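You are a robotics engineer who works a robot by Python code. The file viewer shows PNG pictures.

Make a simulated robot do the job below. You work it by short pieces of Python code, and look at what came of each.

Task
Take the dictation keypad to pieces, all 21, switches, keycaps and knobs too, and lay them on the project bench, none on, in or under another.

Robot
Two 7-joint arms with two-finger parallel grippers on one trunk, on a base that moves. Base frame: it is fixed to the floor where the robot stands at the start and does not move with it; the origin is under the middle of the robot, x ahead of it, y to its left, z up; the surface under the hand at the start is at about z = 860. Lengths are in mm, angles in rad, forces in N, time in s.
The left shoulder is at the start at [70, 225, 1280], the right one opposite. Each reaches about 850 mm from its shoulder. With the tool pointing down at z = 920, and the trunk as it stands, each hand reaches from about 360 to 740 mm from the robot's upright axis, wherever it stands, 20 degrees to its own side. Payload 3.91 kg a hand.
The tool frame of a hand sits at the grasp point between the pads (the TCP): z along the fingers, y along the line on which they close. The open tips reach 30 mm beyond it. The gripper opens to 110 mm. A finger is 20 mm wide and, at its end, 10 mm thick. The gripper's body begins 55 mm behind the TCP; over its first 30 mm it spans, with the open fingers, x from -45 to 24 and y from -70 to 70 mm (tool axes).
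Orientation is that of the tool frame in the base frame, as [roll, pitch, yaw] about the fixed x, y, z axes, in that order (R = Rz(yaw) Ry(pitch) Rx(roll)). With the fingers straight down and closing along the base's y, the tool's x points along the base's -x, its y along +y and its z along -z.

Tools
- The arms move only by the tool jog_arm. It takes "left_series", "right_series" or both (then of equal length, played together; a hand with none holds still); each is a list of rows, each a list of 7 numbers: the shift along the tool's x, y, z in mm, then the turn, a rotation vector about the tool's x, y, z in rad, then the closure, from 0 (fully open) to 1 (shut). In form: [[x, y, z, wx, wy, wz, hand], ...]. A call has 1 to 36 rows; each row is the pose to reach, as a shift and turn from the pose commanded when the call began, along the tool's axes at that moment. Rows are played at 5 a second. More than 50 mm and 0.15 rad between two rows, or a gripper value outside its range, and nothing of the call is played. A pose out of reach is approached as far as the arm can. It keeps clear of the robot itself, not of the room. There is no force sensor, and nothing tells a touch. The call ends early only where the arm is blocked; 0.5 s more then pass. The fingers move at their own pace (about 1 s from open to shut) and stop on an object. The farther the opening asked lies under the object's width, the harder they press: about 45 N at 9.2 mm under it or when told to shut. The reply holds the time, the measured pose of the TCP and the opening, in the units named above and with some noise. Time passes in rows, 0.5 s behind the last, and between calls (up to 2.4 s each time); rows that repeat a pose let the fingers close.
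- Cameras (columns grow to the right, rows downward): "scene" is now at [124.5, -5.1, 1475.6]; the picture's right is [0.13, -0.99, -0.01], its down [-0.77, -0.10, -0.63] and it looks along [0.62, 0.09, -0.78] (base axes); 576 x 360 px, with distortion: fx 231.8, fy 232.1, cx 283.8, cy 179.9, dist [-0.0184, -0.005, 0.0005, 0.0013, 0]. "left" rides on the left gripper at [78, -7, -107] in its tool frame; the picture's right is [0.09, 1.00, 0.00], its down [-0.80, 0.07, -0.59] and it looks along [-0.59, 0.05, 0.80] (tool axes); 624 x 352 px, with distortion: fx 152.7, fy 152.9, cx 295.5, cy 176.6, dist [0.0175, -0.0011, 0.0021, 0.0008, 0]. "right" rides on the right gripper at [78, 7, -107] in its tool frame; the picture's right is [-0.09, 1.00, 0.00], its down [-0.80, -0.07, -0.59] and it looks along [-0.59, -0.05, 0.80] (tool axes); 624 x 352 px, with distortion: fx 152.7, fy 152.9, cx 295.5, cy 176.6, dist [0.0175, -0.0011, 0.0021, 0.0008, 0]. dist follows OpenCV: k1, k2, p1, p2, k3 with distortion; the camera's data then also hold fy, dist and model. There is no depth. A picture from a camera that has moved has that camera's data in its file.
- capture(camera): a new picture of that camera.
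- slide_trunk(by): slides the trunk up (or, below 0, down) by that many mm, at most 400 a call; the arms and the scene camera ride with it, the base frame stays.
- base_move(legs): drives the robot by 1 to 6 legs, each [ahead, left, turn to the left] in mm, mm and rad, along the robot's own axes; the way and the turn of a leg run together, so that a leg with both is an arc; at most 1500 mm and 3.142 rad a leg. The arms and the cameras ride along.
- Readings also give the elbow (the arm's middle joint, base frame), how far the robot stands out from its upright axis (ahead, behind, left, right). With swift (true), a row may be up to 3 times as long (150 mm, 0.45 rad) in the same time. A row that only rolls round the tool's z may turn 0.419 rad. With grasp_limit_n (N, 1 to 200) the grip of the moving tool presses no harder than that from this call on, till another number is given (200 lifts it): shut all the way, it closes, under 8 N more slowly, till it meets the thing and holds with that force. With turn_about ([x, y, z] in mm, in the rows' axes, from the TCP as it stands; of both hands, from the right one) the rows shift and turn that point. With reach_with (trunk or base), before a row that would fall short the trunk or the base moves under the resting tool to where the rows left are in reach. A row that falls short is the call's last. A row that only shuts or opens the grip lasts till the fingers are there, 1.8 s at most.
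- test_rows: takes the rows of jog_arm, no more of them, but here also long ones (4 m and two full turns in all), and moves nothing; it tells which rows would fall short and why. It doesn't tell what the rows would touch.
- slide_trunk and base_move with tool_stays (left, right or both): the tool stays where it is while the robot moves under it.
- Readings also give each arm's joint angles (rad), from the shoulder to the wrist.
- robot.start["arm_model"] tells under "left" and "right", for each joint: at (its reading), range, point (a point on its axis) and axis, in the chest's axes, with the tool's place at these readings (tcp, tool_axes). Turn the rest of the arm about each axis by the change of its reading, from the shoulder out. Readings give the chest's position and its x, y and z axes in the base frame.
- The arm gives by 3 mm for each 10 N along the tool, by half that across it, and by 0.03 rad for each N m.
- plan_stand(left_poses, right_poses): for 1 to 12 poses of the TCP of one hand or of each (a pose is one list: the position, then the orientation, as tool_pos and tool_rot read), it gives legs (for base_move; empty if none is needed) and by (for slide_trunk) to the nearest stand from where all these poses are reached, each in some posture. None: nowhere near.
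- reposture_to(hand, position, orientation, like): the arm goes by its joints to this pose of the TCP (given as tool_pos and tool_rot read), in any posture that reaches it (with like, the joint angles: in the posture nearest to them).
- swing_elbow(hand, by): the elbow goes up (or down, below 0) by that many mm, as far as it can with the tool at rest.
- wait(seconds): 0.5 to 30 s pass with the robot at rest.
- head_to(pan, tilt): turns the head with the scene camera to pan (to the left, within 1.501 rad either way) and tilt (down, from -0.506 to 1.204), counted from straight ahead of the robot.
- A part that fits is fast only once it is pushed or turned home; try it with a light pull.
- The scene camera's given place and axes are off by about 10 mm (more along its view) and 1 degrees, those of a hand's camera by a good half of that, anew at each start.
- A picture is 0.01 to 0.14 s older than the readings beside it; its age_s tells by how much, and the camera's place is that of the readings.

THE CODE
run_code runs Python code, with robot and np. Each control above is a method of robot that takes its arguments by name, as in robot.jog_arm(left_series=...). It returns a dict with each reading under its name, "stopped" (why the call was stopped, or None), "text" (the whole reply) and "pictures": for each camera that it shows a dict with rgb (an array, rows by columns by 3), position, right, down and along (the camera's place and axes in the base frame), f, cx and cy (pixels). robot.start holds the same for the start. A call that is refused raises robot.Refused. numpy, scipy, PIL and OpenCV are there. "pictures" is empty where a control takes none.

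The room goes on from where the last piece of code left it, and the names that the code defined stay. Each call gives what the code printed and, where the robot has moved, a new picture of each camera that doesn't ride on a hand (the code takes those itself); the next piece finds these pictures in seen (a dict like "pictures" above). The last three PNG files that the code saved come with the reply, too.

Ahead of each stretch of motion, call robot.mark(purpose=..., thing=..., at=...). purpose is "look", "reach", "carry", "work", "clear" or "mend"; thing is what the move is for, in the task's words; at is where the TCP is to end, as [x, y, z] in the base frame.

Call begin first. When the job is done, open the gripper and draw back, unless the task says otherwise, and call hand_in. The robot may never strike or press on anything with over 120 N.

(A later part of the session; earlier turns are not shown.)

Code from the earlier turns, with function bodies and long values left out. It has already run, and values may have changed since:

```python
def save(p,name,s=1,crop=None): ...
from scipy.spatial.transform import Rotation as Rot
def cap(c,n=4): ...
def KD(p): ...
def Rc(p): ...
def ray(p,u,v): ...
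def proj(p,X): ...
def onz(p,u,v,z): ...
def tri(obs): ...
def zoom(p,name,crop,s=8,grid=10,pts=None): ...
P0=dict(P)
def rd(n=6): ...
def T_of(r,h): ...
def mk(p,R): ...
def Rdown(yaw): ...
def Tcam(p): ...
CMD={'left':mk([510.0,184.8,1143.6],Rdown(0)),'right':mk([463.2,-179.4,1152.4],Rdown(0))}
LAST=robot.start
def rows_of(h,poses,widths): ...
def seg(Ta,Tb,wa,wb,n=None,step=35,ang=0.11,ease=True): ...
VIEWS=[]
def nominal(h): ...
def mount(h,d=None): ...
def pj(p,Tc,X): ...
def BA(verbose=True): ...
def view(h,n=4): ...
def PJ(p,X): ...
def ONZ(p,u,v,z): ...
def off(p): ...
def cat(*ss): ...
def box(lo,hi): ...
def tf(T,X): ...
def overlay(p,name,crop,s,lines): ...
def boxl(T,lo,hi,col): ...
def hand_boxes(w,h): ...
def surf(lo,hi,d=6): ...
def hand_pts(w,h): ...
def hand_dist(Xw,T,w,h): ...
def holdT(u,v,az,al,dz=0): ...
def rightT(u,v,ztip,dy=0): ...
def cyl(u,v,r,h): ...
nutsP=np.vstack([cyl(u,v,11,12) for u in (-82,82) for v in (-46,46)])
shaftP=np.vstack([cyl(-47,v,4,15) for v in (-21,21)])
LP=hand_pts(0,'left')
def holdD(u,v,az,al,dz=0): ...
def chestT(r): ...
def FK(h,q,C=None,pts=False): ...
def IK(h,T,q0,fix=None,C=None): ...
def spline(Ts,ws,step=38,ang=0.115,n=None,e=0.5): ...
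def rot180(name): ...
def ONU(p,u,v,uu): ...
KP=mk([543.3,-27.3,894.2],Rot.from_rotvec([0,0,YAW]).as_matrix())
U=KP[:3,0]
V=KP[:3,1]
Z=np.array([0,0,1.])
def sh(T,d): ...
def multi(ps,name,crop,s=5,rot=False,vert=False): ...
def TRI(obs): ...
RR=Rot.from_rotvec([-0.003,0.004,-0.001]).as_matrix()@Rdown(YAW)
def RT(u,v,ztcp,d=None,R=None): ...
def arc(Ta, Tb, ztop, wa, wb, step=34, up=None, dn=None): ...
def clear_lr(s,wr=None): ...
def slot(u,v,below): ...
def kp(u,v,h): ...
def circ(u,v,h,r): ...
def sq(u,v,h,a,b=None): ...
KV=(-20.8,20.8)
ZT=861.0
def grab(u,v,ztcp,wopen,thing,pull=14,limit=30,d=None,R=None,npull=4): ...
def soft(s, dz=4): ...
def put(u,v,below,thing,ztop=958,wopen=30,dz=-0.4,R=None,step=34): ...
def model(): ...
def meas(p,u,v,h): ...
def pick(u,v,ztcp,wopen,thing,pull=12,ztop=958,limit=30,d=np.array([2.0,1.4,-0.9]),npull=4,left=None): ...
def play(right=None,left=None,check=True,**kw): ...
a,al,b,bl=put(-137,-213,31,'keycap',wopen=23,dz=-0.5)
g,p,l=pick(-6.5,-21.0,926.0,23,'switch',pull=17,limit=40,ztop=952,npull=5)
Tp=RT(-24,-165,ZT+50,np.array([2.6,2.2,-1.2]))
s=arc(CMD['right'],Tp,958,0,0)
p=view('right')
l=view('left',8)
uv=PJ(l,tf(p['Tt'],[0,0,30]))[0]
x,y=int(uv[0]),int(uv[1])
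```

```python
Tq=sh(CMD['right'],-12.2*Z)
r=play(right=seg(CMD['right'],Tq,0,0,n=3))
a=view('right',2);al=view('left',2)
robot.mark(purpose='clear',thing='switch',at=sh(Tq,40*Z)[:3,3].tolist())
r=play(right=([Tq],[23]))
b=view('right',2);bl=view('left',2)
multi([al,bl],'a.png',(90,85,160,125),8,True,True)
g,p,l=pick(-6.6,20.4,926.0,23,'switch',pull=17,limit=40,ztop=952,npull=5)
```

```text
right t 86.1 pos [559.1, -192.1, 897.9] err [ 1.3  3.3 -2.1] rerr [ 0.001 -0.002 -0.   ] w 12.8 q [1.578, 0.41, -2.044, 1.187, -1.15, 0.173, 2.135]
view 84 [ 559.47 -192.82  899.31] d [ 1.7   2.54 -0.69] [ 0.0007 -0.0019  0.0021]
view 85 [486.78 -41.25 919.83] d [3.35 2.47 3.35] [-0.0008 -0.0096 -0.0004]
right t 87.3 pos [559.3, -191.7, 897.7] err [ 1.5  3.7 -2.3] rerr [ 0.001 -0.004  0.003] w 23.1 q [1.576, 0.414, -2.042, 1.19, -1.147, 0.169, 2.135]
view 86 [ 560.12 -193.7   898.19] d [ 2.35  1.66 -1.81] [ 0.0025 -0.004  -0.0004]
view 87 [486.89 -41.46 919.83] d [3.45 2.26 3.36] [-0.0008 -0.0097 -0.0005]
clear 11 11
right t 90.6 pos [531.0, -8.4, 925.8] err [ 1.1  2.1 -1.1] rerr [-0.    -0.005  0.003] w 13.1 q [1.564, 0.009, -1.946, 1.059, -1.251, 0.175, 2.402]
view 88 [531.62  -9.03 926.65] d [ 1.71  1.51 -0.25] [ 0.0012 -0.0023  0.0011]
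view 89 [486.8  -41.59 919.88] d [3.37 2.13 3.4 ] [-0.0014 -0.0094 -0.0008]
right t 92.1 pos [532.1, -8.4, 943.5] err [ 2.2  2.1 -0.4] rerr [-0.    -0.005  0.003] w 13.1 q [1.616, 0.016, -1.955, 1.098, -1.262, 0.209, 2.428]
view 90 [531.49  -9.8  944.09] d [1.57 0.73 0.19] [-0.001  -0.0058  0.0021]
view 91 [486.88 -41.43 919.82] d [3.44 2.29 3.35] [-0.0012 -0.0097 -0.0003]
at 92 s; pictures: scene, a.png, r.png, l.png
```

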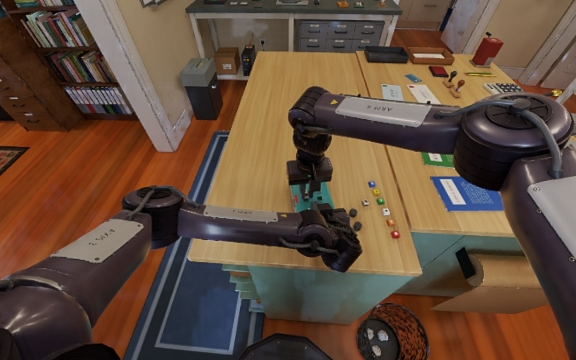

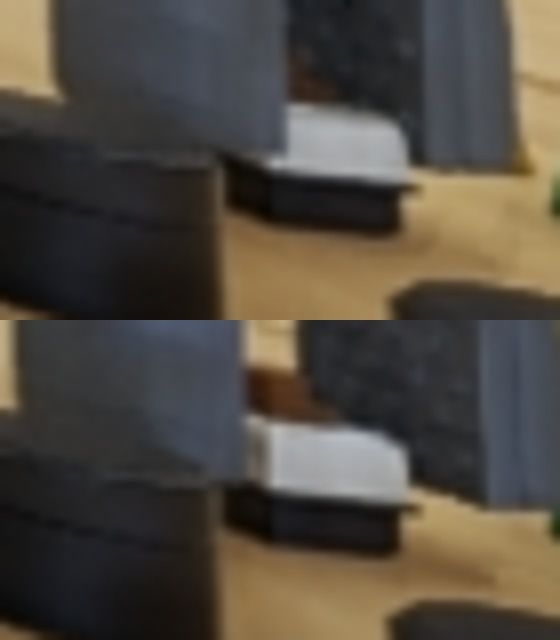

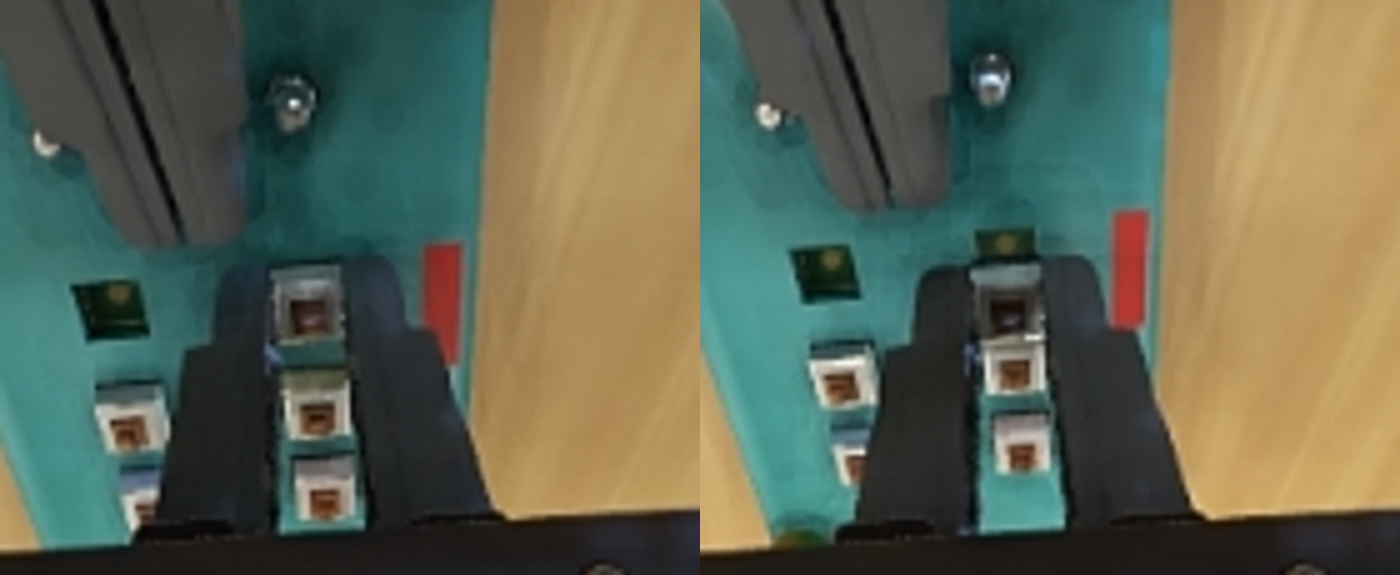

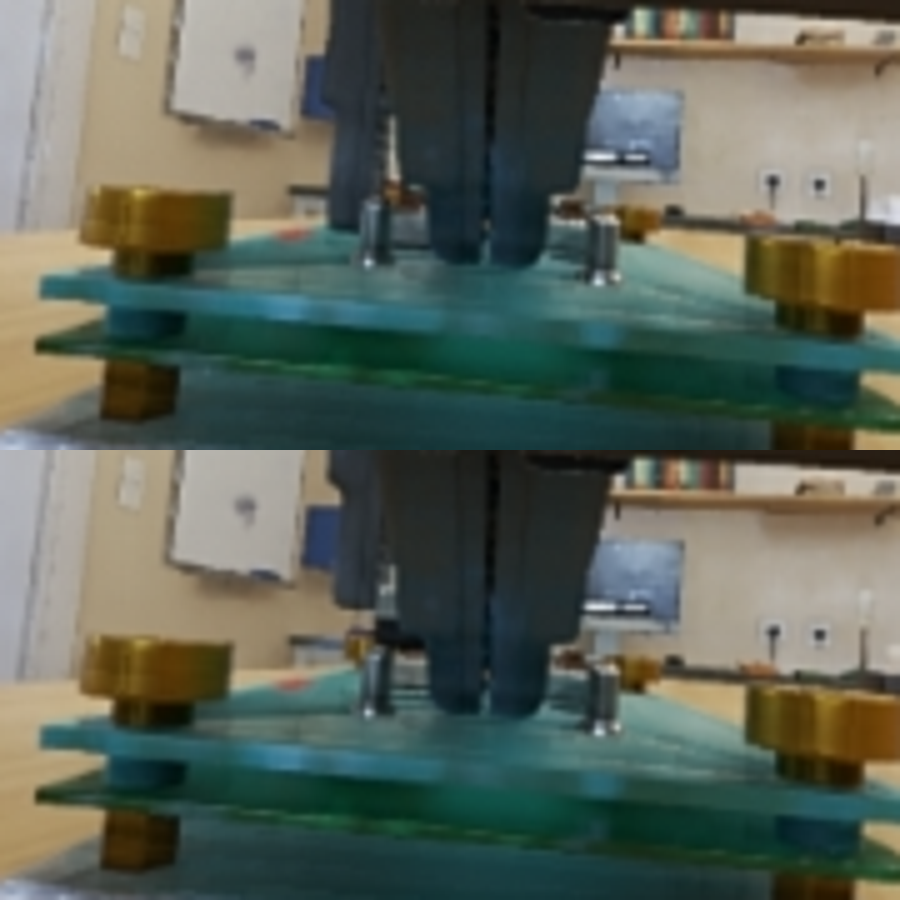

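```python
a,al,b,bl=put(-137,-163,38,'switch',wopen=23,dz=0.2,ztop=960)
multi([a,b],'a.png',(260,100,340,210),4)
g,p,l=pick(18.7,-21.0,926.0,23,'switch',pull=18,limit=40,ztop=952,npull=5)
```

```text
clear 1 10
Traceback (most recent call last):
  File "code36", line 2, in <module>
    a,al,b,bl=put(-137,-163,38,'switch',wopen=23,dz=0.2,ztop=960)
              ~~~^^^^^^^^^^^^^^^^^^^^^^^^^^^^^^^^^^^^^^^^^^^^^^^^
  File "code24", line 12, in put
    c=clear_lr(s);print('clear',c,len(s[0]));assert c>3
                                                    ^^^
AssertionError
at 92 s; pictures: none, as the robot has not moved
```

```python
a,al,b,bl=put(12,-165,38,'switch',wopen=23,dz=0.2,ztop=960)
multi([a,b],'a.png',(260,100,340,210),4)
g,p,l=pick(18.7,-21.0,926.0,23,'switch',pull=18,limit=40,ztop=952,npull=5)
```

```text
clear 17 9
right t 94.1 pos [593.1, -184.2, 899.2] err [ 0.4  2.4 -1.4] rerr [-0.    -0.006  0.004] w 13.1 q [1.562, 0.278, -2.087, 0.96, -1.143, 0.274, 2.066]
view 92 [ 593.79 -184.32  899.78] d [ 1.11  2.24 -0.82] [-0.0023 -0.0059  0.0022]
view 93 [486.79 -41.38 919.79] d [3.35 2.34 3.31] [-0.0004 -0.01   -0.0006]
right t 95.0 pos [593.9, -183.6, 900.6] err [1.2 3.  0. ] rerr [0.    0.    0.001] w 23.1 q [1.562, 0.276, -2.087, 0.956, -1.147, 0.279, 2.063]
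view 94 [ 594.12 -184.23  900.34] d [ 1.45  2.33 -0.26] [-0.0003 -0.0024  0.0019]
view 95 [486.79 -41.48 919.84] d [3.36 2.24 3.36] [-0.0007 -0.0097 -0.0006]
clear 30 10
right t 98.1 pos [566.4, -42.6, 925.9] err [ 1.8  1.9 -1. ] rerr [ 0.003 -0.001  0.002] w 12.7 q [1.569, 0.019, -1.997, 0.934, -1.236, 0.248, 2.278]
view 96 [566.46 -44.42 927.46] d [1.89 0.07 0.56] [ 0.0038 -0.0008  0.0015]
view 97 [486.82 -41.86 919.82] d [3.38 1.86 3.34] [-0.0007 -0.0095 -0.0013]
right t 100.1 pos [565.5, -41.6, 943.6] err [ 0.9  2.9 -1.3] rerr [ 0.003 -0.001  0.002] w 12.6 q [1.597, 0.028, -1.977, 0.953, -1.265, 0.255, 2.278]
view 98 [566.71 -43.88 943.48] d [ 2.14  0.61 -1.42] [ 0.0038 -0.001  -0.0006]
view 99 [486.7  -41.52 919.83] d [3.27 2.2  3.36] [-0.0006 -0.0096 -0.0009]
at 100 s; pictures: scene, a.png, r.png, l.png
```

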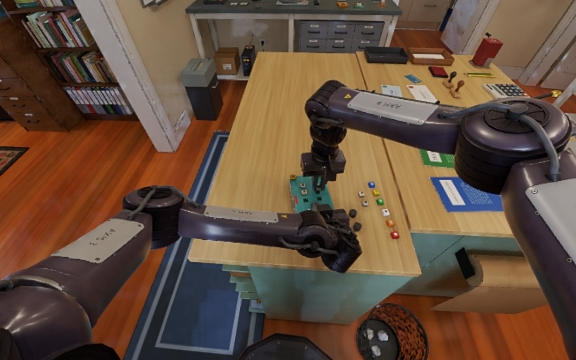

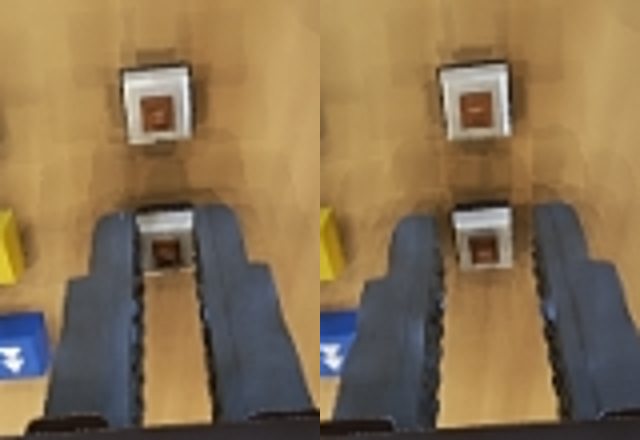

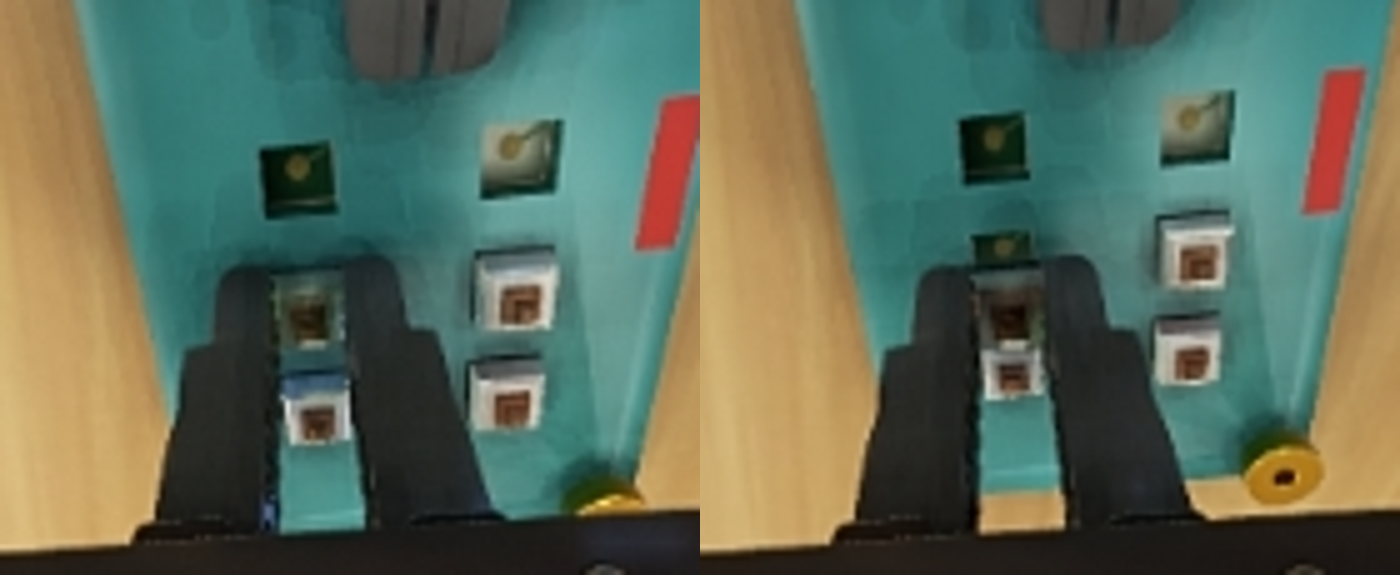

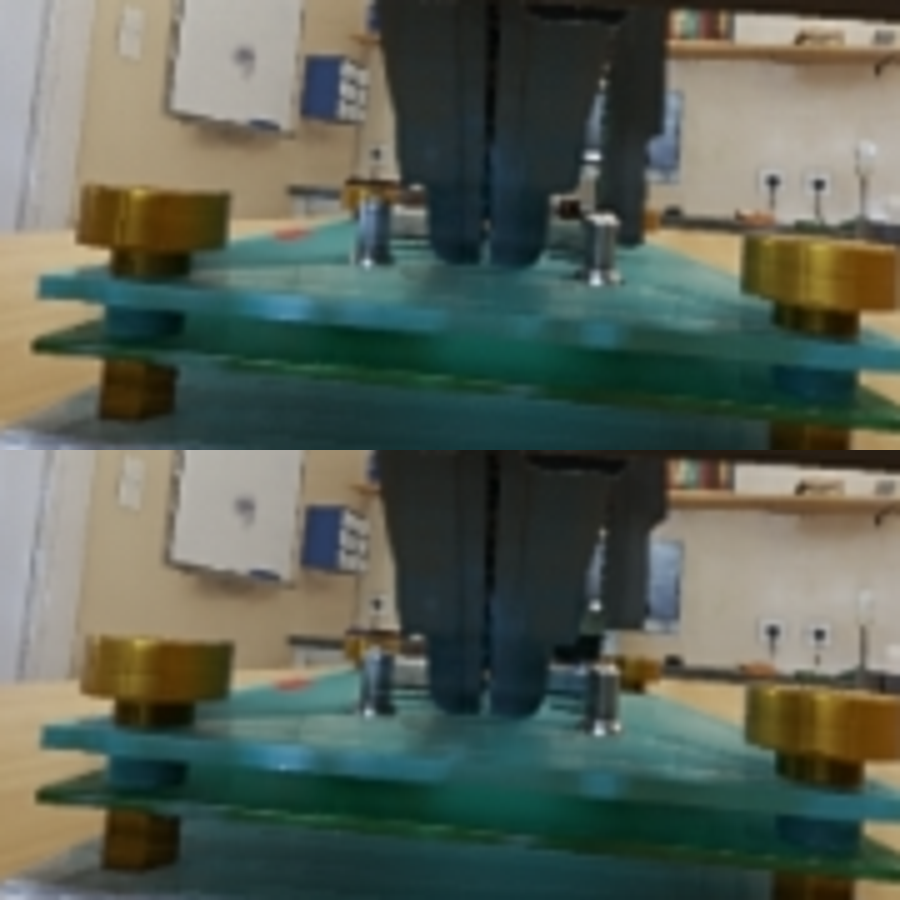

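```python
a,al,b,bl=put(-100,-165,38,'switch',wopen=23,dz=0.0,ztop=960)
multi([a,b],'a.png',(260,100,340,210),4)
g,p,l=pick(18.5,20.4,926.0,23,'switch',pull=18,limit=40,ztop=952,npull=5)
```

```text
clear 29 9
right t 102.2 pos [485.9, -210.9, 898.8] err [ 1.8  3.  -1.6] rerr [ 0.001 -0.001  0.002] w 12.6 q [1.613, 0.637, -2.037, 1.576, -1.147, 0.035, 2.26]
view 100 [ 486.3  -213.18  899.52] d [ 2.22  0.76 -0.88] [ 0.0044 -0.0001 -0.0001]
view 101 [486.77 -41.21 919.85] d [3.33 2.51 3.37] [-0.0011 -0.0099 -0.0001]
right t 103.8 pos [484.5, -212.0, 899.3] err [ 0.4  1.9 -1.1] rerr [ 0.003 -0.003  0.002] w 22.8 q [1.613, 0.642, -2.035, 1.583, -1.147, 0.03, 2.264]
view 102 [ 485.88 -212.32  899.  ] d [ 1.8   1.62 -1.4 ] [ 0.0036 -0.0026 -0.0008]
view 103 [486.97 -41.39 919.82] d [3.53 2.33 3.35] [-0.0013 -0.0097 -0.    ]
clear 12 13
right t 107.9 pos [554.7, -1.8, 926.0] err [ 0.4  2.6 -0.9] rerr [ 0.006 -0.007 -0.   ] w 13.1 q [1.573, -0.08, -2.009, 0.894, -1.234, 0.269, 2.342]
view 104 [555.78  -4.41 926.11] d [ 1.53 -0.02 -0.79] [ 0.0036 -0.0066  0.0005]
view 105 [486.87 -41.51 919.82] d [3.44 2.21 3.34] [-0.0014 -0.0098 -0.0002]
right t 109.3 pos [556.0, -2.0, 943.0] err [ 1.7  2.4 -1.9] rerr [ 0.007 -0.007 -0.   ] w 13.1 q [1.604, -0.065, -1.986, 0.923, -1.262, 0.272, 2.346]
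view 106 [556.09  -2.43 942.52] d [ 1.84  1.96 -2.38] [ 0.0045 -0.0066  0.0004]
view 107 [486.86 -41.38 919.82] d [3.43 2.34 3.34] [-0.0015 -0.0098  0.0001]
at 109 s; pictures: scene, a.png, r.png, l.png
```

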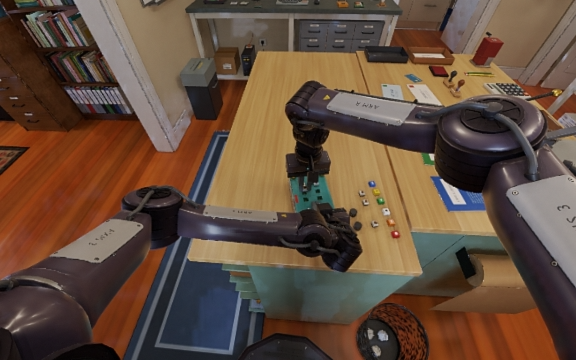

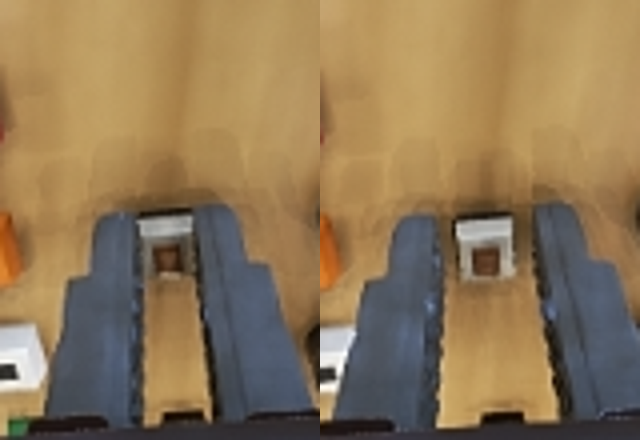

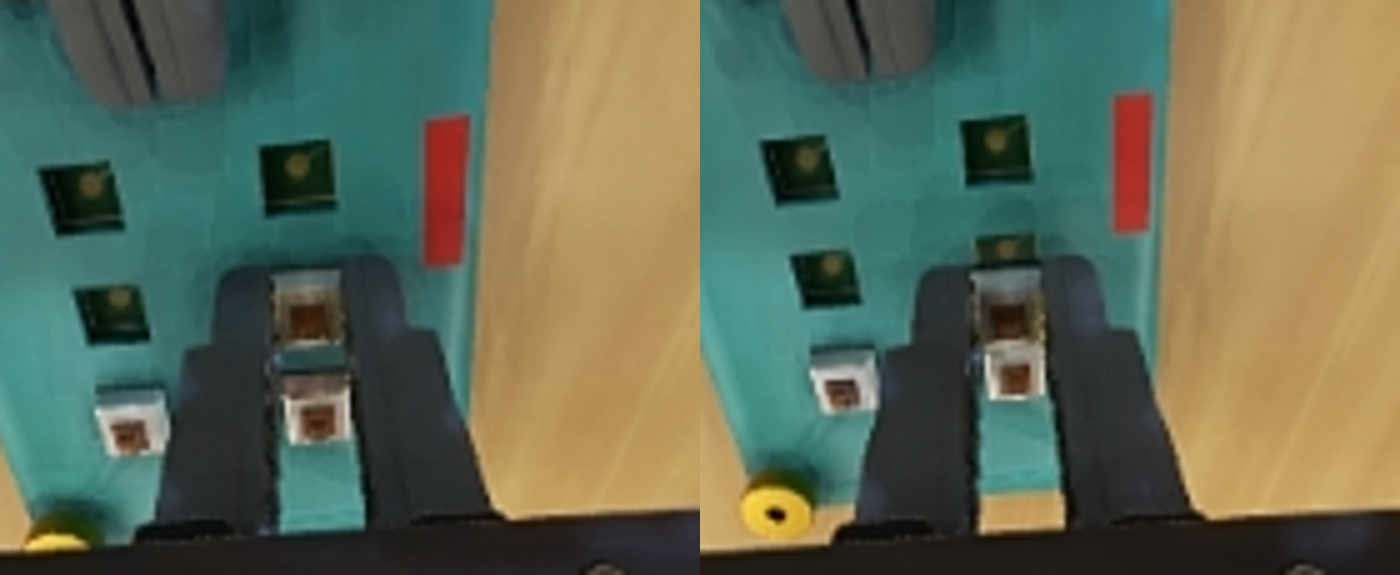

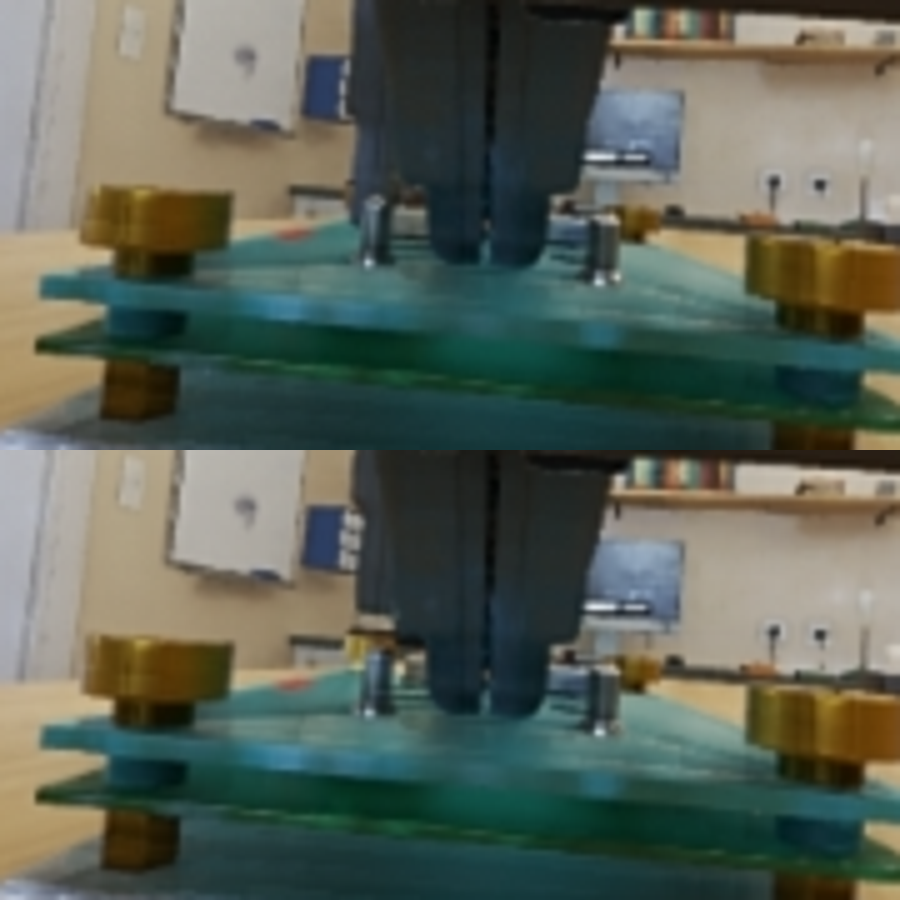

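```python
a,al,b,bl=put(-62,-165,38,'switch',wopen=23,dz=0.0,ztop=960)
multi([a,b],'a.png',(260,100,340,210),4)
g,p,l=pick(43.9,-21.0,926.0,23,'switch',pull=19,limit=40,ztop=952,npull=6)
```

```text
clear 28 9
right t 111.6 pos [521.9, -201.6, 898.7] err [ 1.   3.1 -1.7] rerr [ 0.004 -0.002  0.001] w 13.1 q [1.609, 0.534, -2.042, 1.408, -1.143, 0.105, 2.211]
view 108 [ 522.85 -202.68  897.61] d [ 1.92  1.97 -2.79] [ 0.0027 -0.0016  0.0009]
view 109 [486.96 -41.29 919.83] d [3.53 2.43 3.35] [-0.0015 -0.0098  0.    ]
right t 112.3 pos [522.7, -201.3, 898.4] err [ 1.8  3.4 -2. ] rerr [ 0.006 -0.003  0.001] w 23.2 q [1.607, 0.534, -2.042, 1.407, -1.141, 0.103, 2.21]
view 110 [ 523.49 -202.56  897.33] d [ 2.56  2.1  -3.07] [ 0.0042 -0.0028  0.0005]
view 111 [486.96 -41.37 919.81] d [3.52 2.35 3.33] [-0.0014 -0.0096  0.0002]
clear 43 11
right t 115.7 pos [590.8, -36.4, 923.2] err [ 1.8  1.9 -3.7] rerr [ 0.002 -0.002  0.001] w 13.1 q [1.541, -0.108, -2.059, 0.684, -1.241, 0.349, 2.18]
view 112 [592.1  -37.8  925.11] d [ 3.1   0.53 -1.79] [ 0.0035 -0.0027 -0.0018]
view 113 [486.81 -42.04 919.86] d [3.38 1.67 3.38] [-0.0003 -0.0097 -0.0012]
right t 117.3 pos [588.8, -35.5, 944.5] err [-0.2  2.8 -1.4] rerr [ 0.004 -0.007  0.001] w 13.1 q [1.58, -0.082, -2.028, 0.735, -1.269, 0.337, 2.19]
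view 114 [591.84 -35.83 944.9 ] d [ 2.83  2.5  -1.  ] [ 0.0044 -0.005  -0.0007]
view 115 [486.7  -41.4  919.87] d [3.26 2.32 3.39] [-0.0006 -0.0099 -0.0008]
at 117 s; pictures: scene, a.png, r.png, l.png
```

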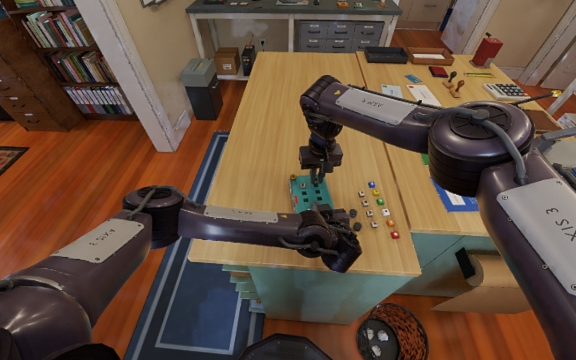

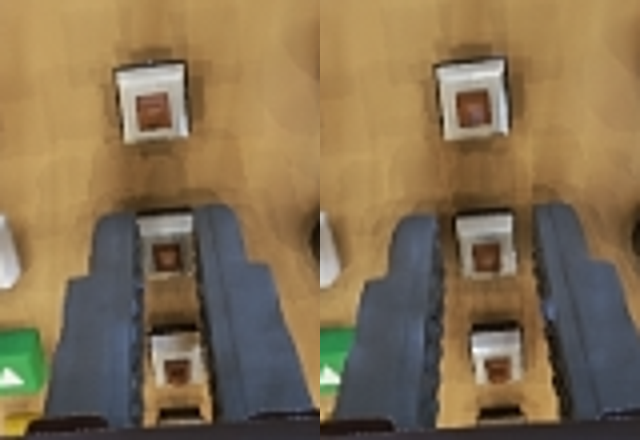

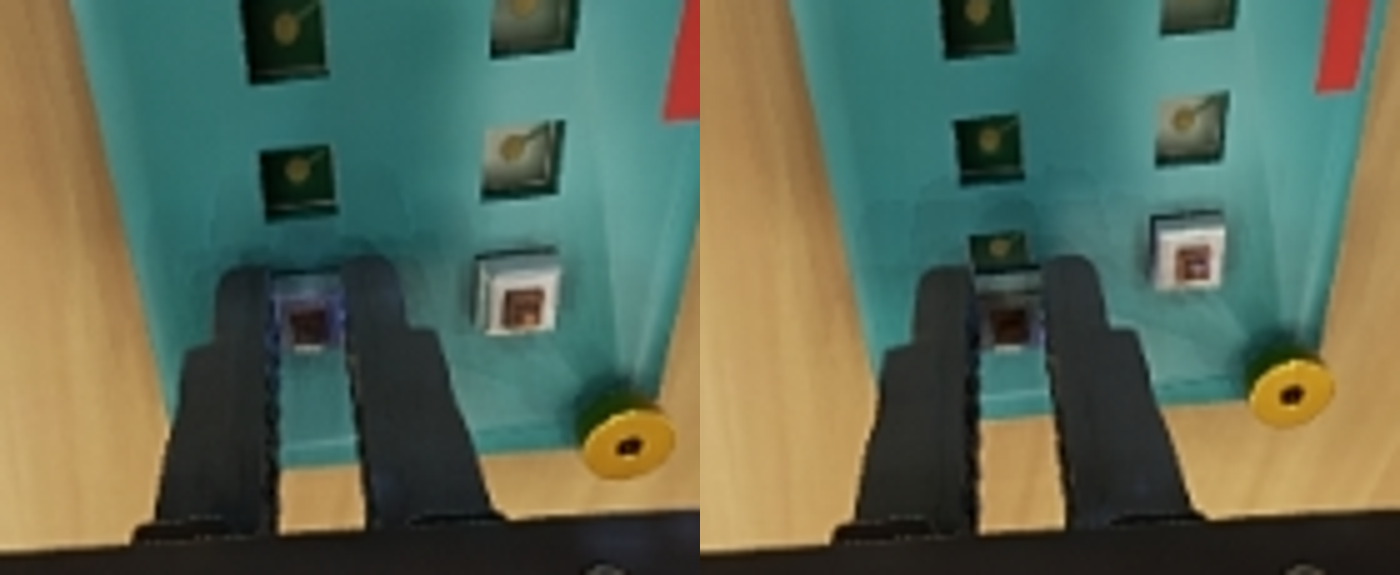

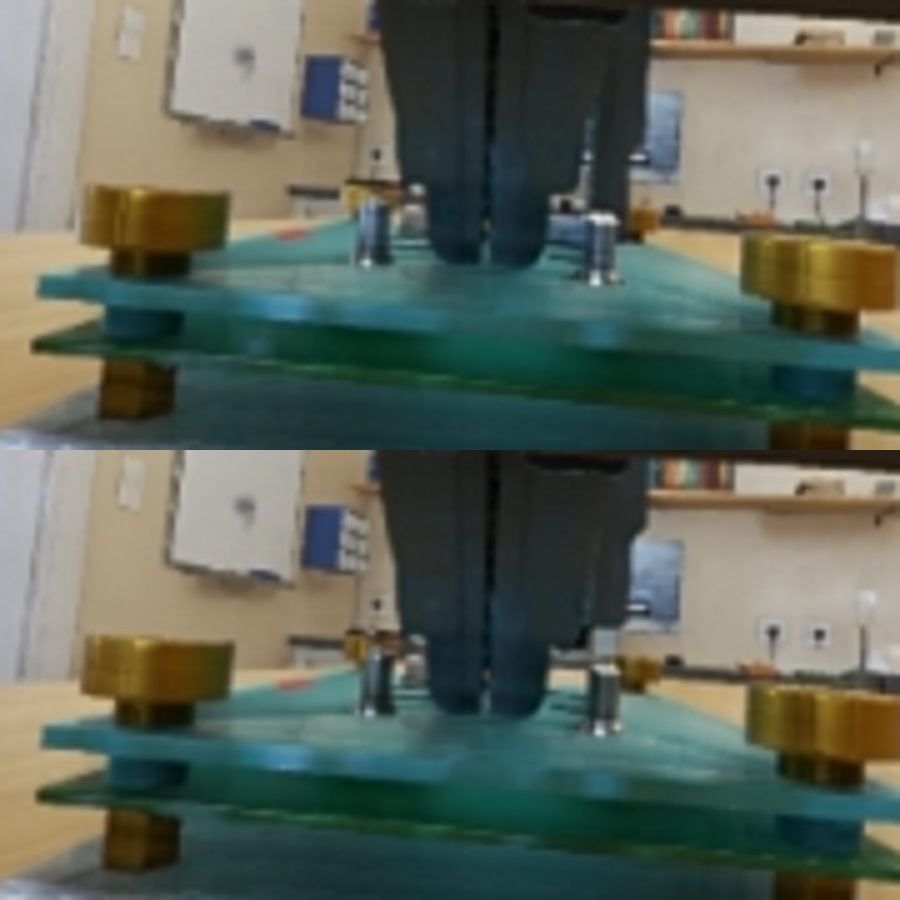

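```python
a,al,b,bl=put(47,-165,37.5,'switch',wopen=23,dz=0.0,ztop=960)
multi([a,b],'a.png',(260,100,340,210),4)
g,p,l=pick(43.7,20.4,926.3,23,'switch',pull=19,limit=40,ztop=952,npull=6)
print(clear_lr(arc(CMD['right'],RT(-137,-163,899),960,0,0)))
```

```text
clear 64 7
right t 119.1 pos [626.7, -175.5, 898.6] err [ 0.1  2.5 -1.3] rerr [ 0.004 -0.007  0.001] w 13.1 q [1.511, 0.101, -2.149, 0.627, -1.164, 0.419, 1.955]
view 116 [ 629.42 -176.4   896.45] d [ 2.81  1.6  -3.45] [ 0.0048 -0.0057 -0.0022]
view 117 [486.86 -41.39 919.84] d [3.43 2.33 3.37] [-0.0012 -0.0099  0.    ]
right t 120.1 pos [626.5, -175.2, 898.9] err [-0.1  2.8 -1. ] rerr [ 0.006 -0.008 -0.   ] w 23.3 q [1.513, 0.11, -2.142, 0.641, -1.161, 0.408, 1.958]
view 118 [ 628.19 -176.68  897.56] d [ 1.57  1.32 -2.34] [ 0.0077 -0.0091 -0.002 ]
view 119 [486.97 -41.39 919.81] d [3.53 2.33 3.33] [-0.0015 -0.0097  0.    ]
clear 44 11
right t 123.1 pos [580.7, 2.9, 925.0] err [ 2.   1.1 -2.2] rerr [ 0.004 -0.009  0.002] w 13.2 q [1.543, -0.204, -2.08, 0.641, -1.239, 0.374, 2.238]
view 120 [582.09   4.95 925.27] d [ 3.4   3.18 -1.93] [ 0.0043 -0.0086  0.0017]
view 121 [487.07 -41.19 919.81] d [3.63 2.53 3.33] [-0.0021 -0.0099 -0.0001]
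right t 124.6 pos [580.1, 4.0, 944.9] err [ 1.4  2.2 -1.3] rerr [ 0.006 -0.007  0.002] w 13.3 q [1.58, -0.19, -2.054, 0.667, -1.271, 0.38, 2.234]
view 122 [580.56   2.82 944.43] d [ 1.87  1.05 -1.77] [ 0.0068 -0.0063  0.0004]
view 123 [486.86 -41.38 919.84] d [3.43 2.34 3.36] [-0.0017 -0.01    0.    ]
21
at 125 s; pictures: scene, a.png, r.png, l.png
```

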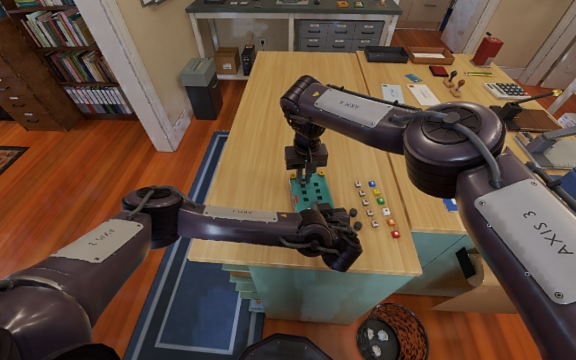

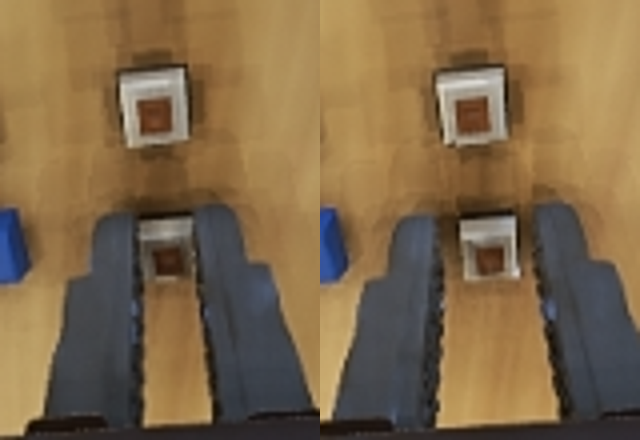

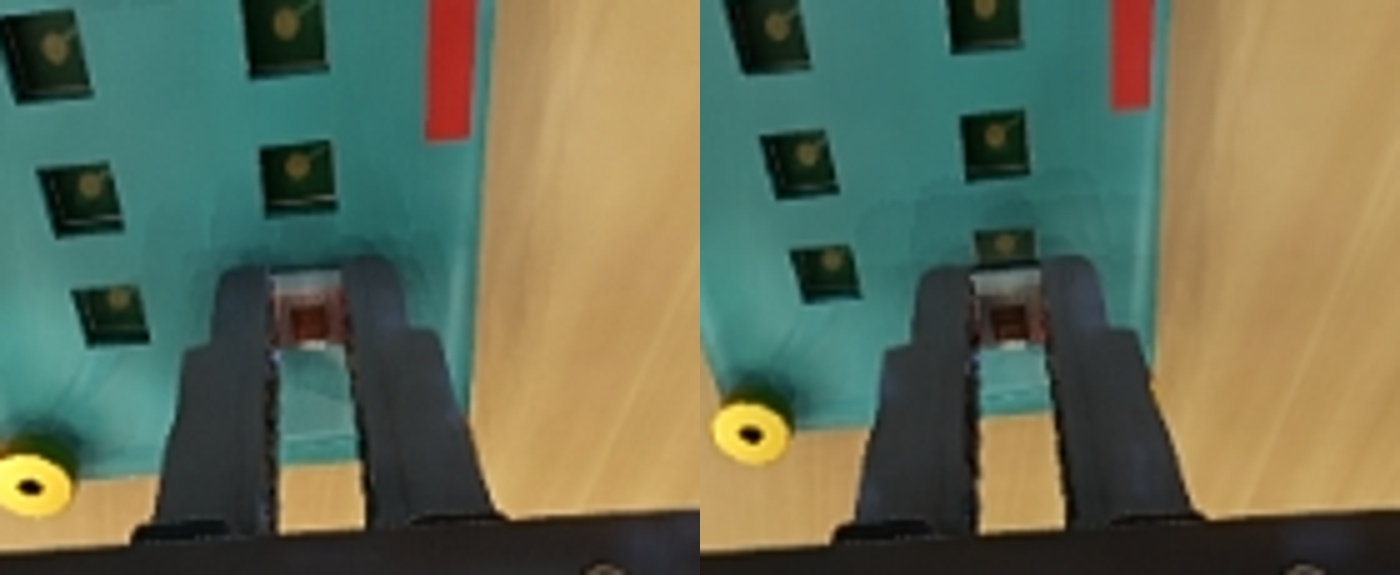

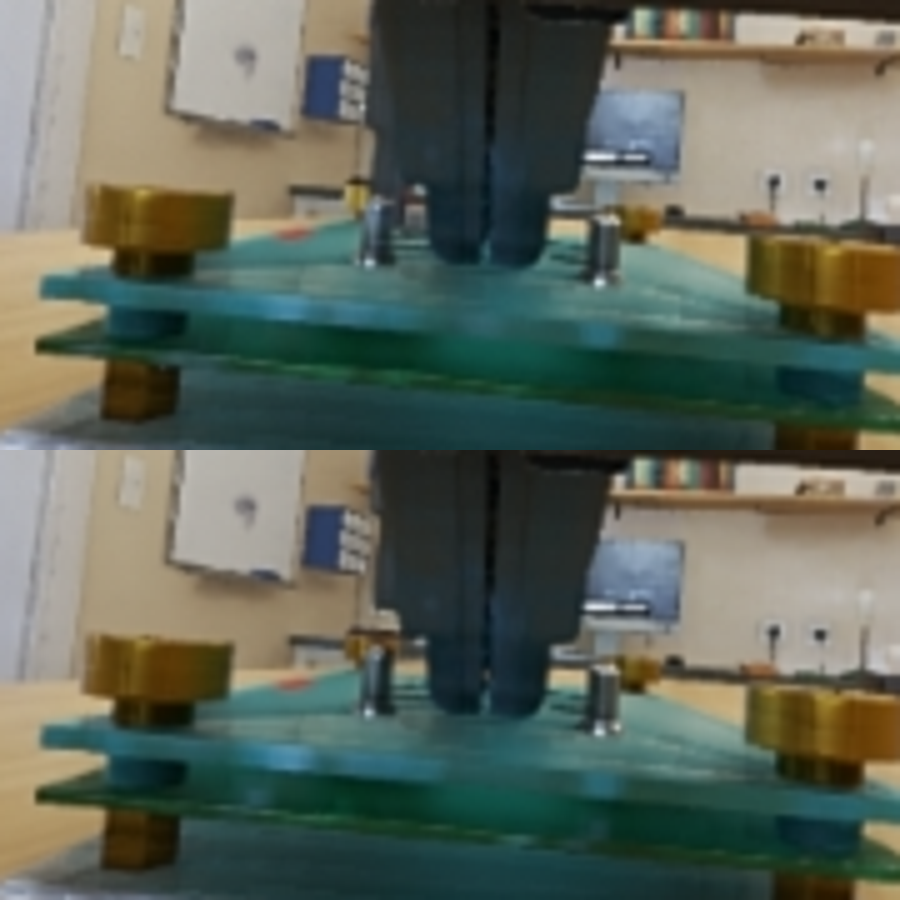

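```python
a,al,b,bl=put(-137,-163,37.5,'switch',wopen=23,dz=0.0,ztop=960)
def pose6(T): return [*map(float,T[:3,3]),*map(float,Rot.from_matrix(T[:3,:3]).as_euler('xyz'))]
ps=[pose6(RT(u,v,z)) for u in (-82,81) for v in (-46,46) for z in (928,960)]
print(robot.plan_stand(right_poses=ps)['text'])
S=P0['scene'];R1=VIEWS[1]
print('base front',TRI([(S,287,333),(R1,322,34)]))
print('basket rim L',TRI([(S,357,338),(R1,267,38)]),'ball',TRI([(S,382,335),(R1,253,45)]))
print('cabinet foot',ONZ(S,352,323,0),ONZ(S,265,318,0))
zoom(S,'s.png',(200,260,460,360),5)
zoom(R1,'r.png',(180,0,420,100),5)
```

```text
clear 21 11
right t 127.8 pos [449.2, -218.8, 898.3] err [ 1.5  2.2 -1.6] rerr [ 0.003 -0.003  0.002] w 13.3 q [1.655, 0.719, -2.091, 1.738, -1.115, -0.01, 2.325]
view 124 [ 452.07 -219.43  898.03] d [ 4.35  1.62 -1.87] [ 0.0052 -0.0027  0.0007]
view 125 [486.86 -41.28 919.86] d [3.42 2.44 3.38] [-0.001  -0.0099  0.0001]
right t 128.6 pos [449.6, -217.8, 898.4] err [ 1.9  3.2 -1.5] rerr [ 0.006 -0.003  0.002] w 23.0 q [1.655, 0.721, -2.089, 1.742, -1.115, -0.012, 2.325]
view 126 [ 449.69 -218.22  898.64] d [ 1.98  2.83 -1.26] [ 0.0068 -0.0039  0.0013]
view 127 [486.86 -41.28 919.87] d [3.42 2.44 3.39] [-0.0011 -0.0101  0.0001]
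legs: [[0.0, 0.0, 0.524]]
by: 0.0
base front (array([259.8,  14.9,  22. ]), [array([2.9, 2.6]), array([2.8, 1.8])])
basket rim L (array([ 262.7, -296.3,  219.6]), [array([2.1, 1.3]), array([1.9, 0.9])]) ball (array([ 282.8, -372.3,  292.4]), [array([-1.1, -0.7]), array([-1. , -0.5])])
cabinet foot [ 356.36074412 -315.29381619    0.        ] [327.96808546 160.49211954   0.        ]
at 129 s; pictures: scene, s.png, r.png
```

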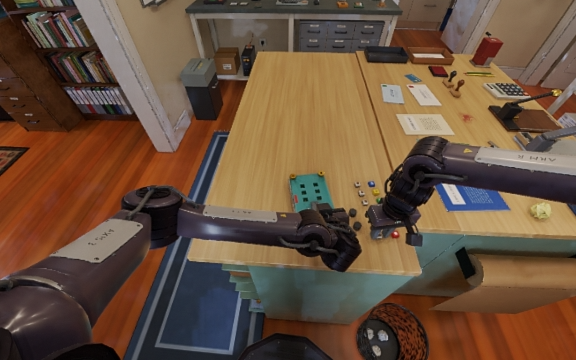

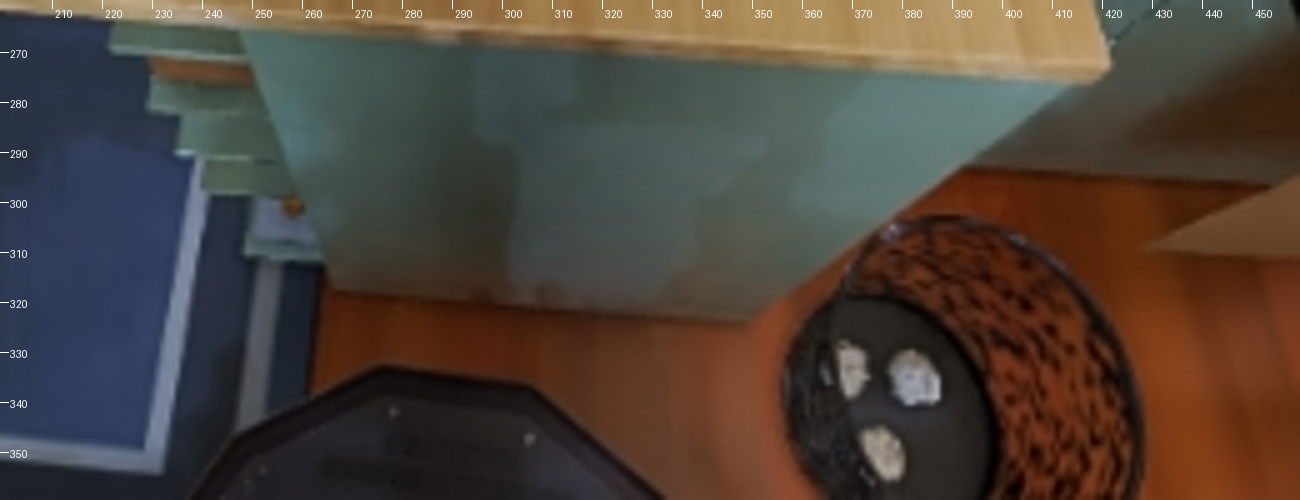

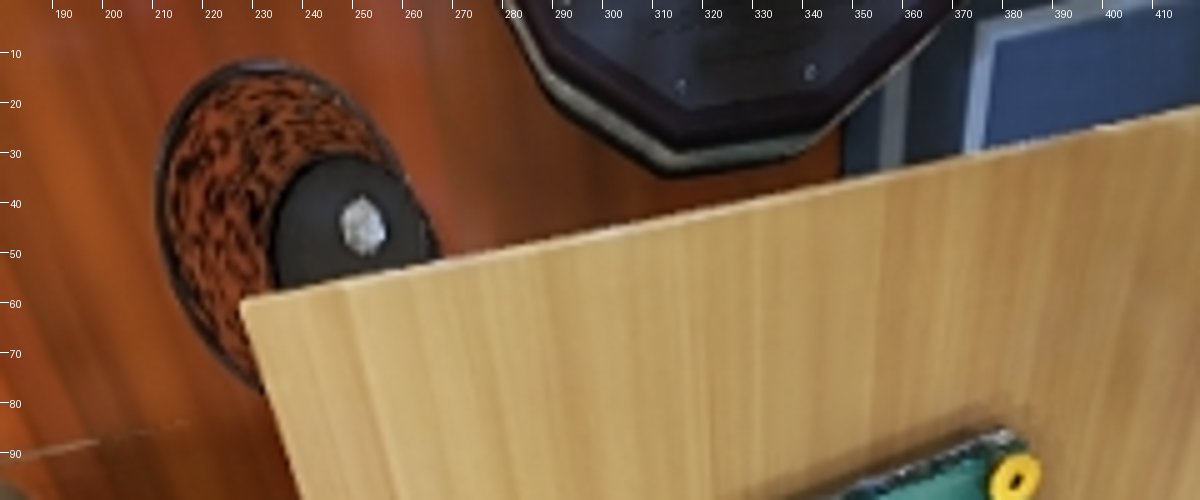

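```python
TH=0.27
def Rz4(t): return mk([0,0,0],Rot.from_rotvec([0,0,t]).as_matrix())
W=holdD(-40,185,35,38,35)
Lpre=Rz4(-TH)@W
T0=CMD['left']
sLl=spline([T0,sh(T0,16*Z-2*U),mk(sh(T0,34*Z-8*U+12*V)[:3,3],holdD(0,0,14,34)[:3,:3]),Lpre],[0]*4,step=22,ang=0.11)
n=len(sLl[0])
Rn=Rz4(-TH)@RT(-82,-45.6,972,R=Rot.from_rotvec([0,0,0.0]).as_matrix()@RR)
T1=CMD['right']
sR=spline([T1,sh(T1,30*Z),Rn],[23,23,32],n=n)
print(n,[round(hand_dist(tf(A,LP),B,30,'right')) for A,B in zip(sLl[0],sR[0])],[round(hand_dist(tf(KP,np.vstack([nutsP,shaftP])),sh(A,np.array([2.8,1.9,0])),0,'left')) for A in sLl[0]])
robot.mark(purpose='clear',thing='dictation keypad',at=Rn[:3,3].tolist())
r=play(right=sR,left=sLl)
print(r['text'])
```

```text
9 [54, 61, 72, 85, 101, 117, 134, 149, 160] [7, 10, 15, 17, 19, 20, 22, 28, 28]
right t 131.4 pos [432.7, -212.7, 970.2] err [ 1.6  2.9 -2.4] rerr [-0.002 -0.006  0.004] w 32.1 q [1.763, 0.798, -1.977, 1.902, -1.29, 0.04, 2.672]
left t 131.4 pos [468.4, 27.7, 954.9] err [ 1.9  2.7 -0.6] rerr [-0.002 -0.005 -0.001] w 0.0 q [1.6, 0.744, -2.29, 2.089, 0.04, -0.651, 1.695]
t: 131.4
left_tool_pos: [468.4, 27.7, 954.9]
left_tool_rot: [3.139, 0.913, 2.505]
left_width: 0.0
left_joint angles: [1.6, 0.744, -2.29, 2.089, 0.04, -0.651, 1.695]
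left_elbow: [299.9, 415.6, 1273.6]
right_tool_pos: [432.7, -212.7, 970.2]
right_tool_rot: [-3.138, 0.001, 3.122]
right_width: 32.1
right_joint angles: [1.763, 0.798, -1.977, 1.902, -1.29, 0.04, 2.672]
right_elbow: [290.2, -424.7, 1317.7]
left joints allow a turn about the tool's z of: [4.887, -2.967]
right joints allow a turn about the tool's z of: [0.349, -5.76]
trunk travel left (down, up): [-775.0, 165.0]
robot x, y, heading: [1.3, -1.5, -0.001]
stands out: [498.0, 267.0, 480.0, 517.0]
chest position: [-9.5, -14.9, 1281.8]
chest axes: [[1.0, -0.0003, 0.007], [0.0002, 0.9999, 0.0113], [-0.0071, -0.0113, 0.9999]]
head pan, tilt: [0.134, 0.899]
at 131 s; pictures: scene
```

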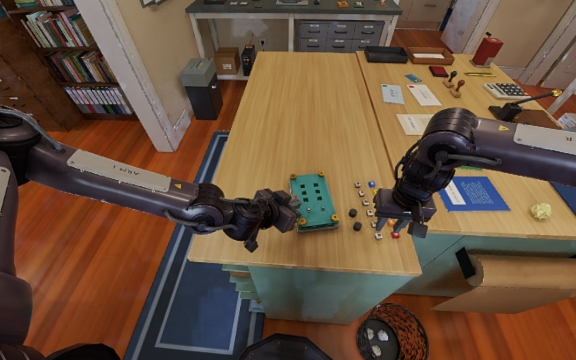

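```python
def Bof(r):
    x,y,h=r['robot x, y, heading'];return mk([x,y,0],Rot.from_rotvec([0,0,h]).as_matrix())
B0=Bof(LAST)
robot.mark(purpose='reach',thing='thumb nut',at=RT(-82,-45.6,928)[:3,3].tolist())
r=robot.base_move(legs=[[0,0,TH]]);LAST=r;print(r['text'])
DB=Bof(r)@np.linalg.inv(B0)
for h in CMD: CMD[h]=DB@CMD[h]
p=view('right');l=view('left')
def model():
    ln=[(sq(-0.6,0,0,91.5,55),'magenta')]+[(circ(u,v,11.6,10.2),'magenta') for u in (-82.2,81) for v in (-45.6,45.6)]
    return ln+[(sq(u,v,0,7),'magenta') for u in (-6.6,18.6,43.8) for v in KV]
overlay(p,'r.png',(240,110,420,215),7,model())
overlay(l,'l.png',(150,70,400,200),5,model());rot180('l.png')
```

```text
t: 132.8
left_tool_pos: [444.4, 150.7, 954.2]
left_tool_rot: [3.135, 0.911, 2.775]
left_width: 0.0
left_joint angles: [1.599, 0.742, -2.29, 2.087, 0.038, -0.651, 1.696]
left_elbow: [179.6, 481.7, 1274.0]
right_tool_pos: [475.3, -91.2, 970.7]
right_tool_rot: [-3.14, 0.002, -2.891]
right_width: 32.1
right_joint angles: [1.763, 0.798, -1.977, 1.899, -1.29, 0.04, 2.67]
right_elbow: [395.8, -334.0, 1316.1]
trunk travel left (down, up): [-776.0, 164.0]
robot x, y, heading: [-3.5, -0.7, 0.276]
stands out: [498.0, 267.0, 479.0, 517.0]
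chest position: [-4.8, -17.6, 1280.4]
chest axes: [[0.9637, 0.2671, 0.0072], [-0.2671, 0.9636, 0.0119], [-0.0038, -0.0134, 0.9999]]
head pan, tilt: [0.134, 0.899]
view 128 [474.98 -92.94 971.12] d [ 6.57 -3.87 -1.48] [ 0.0006 -0.0059 -0.0039]
view 129 [444.77 149.24 955.27] d [ 8.04 -2.77 -0.28] [ 0.0006 -0.0056 -0.0034]
at 133 s; pictures: scene, r.png, l.png
```

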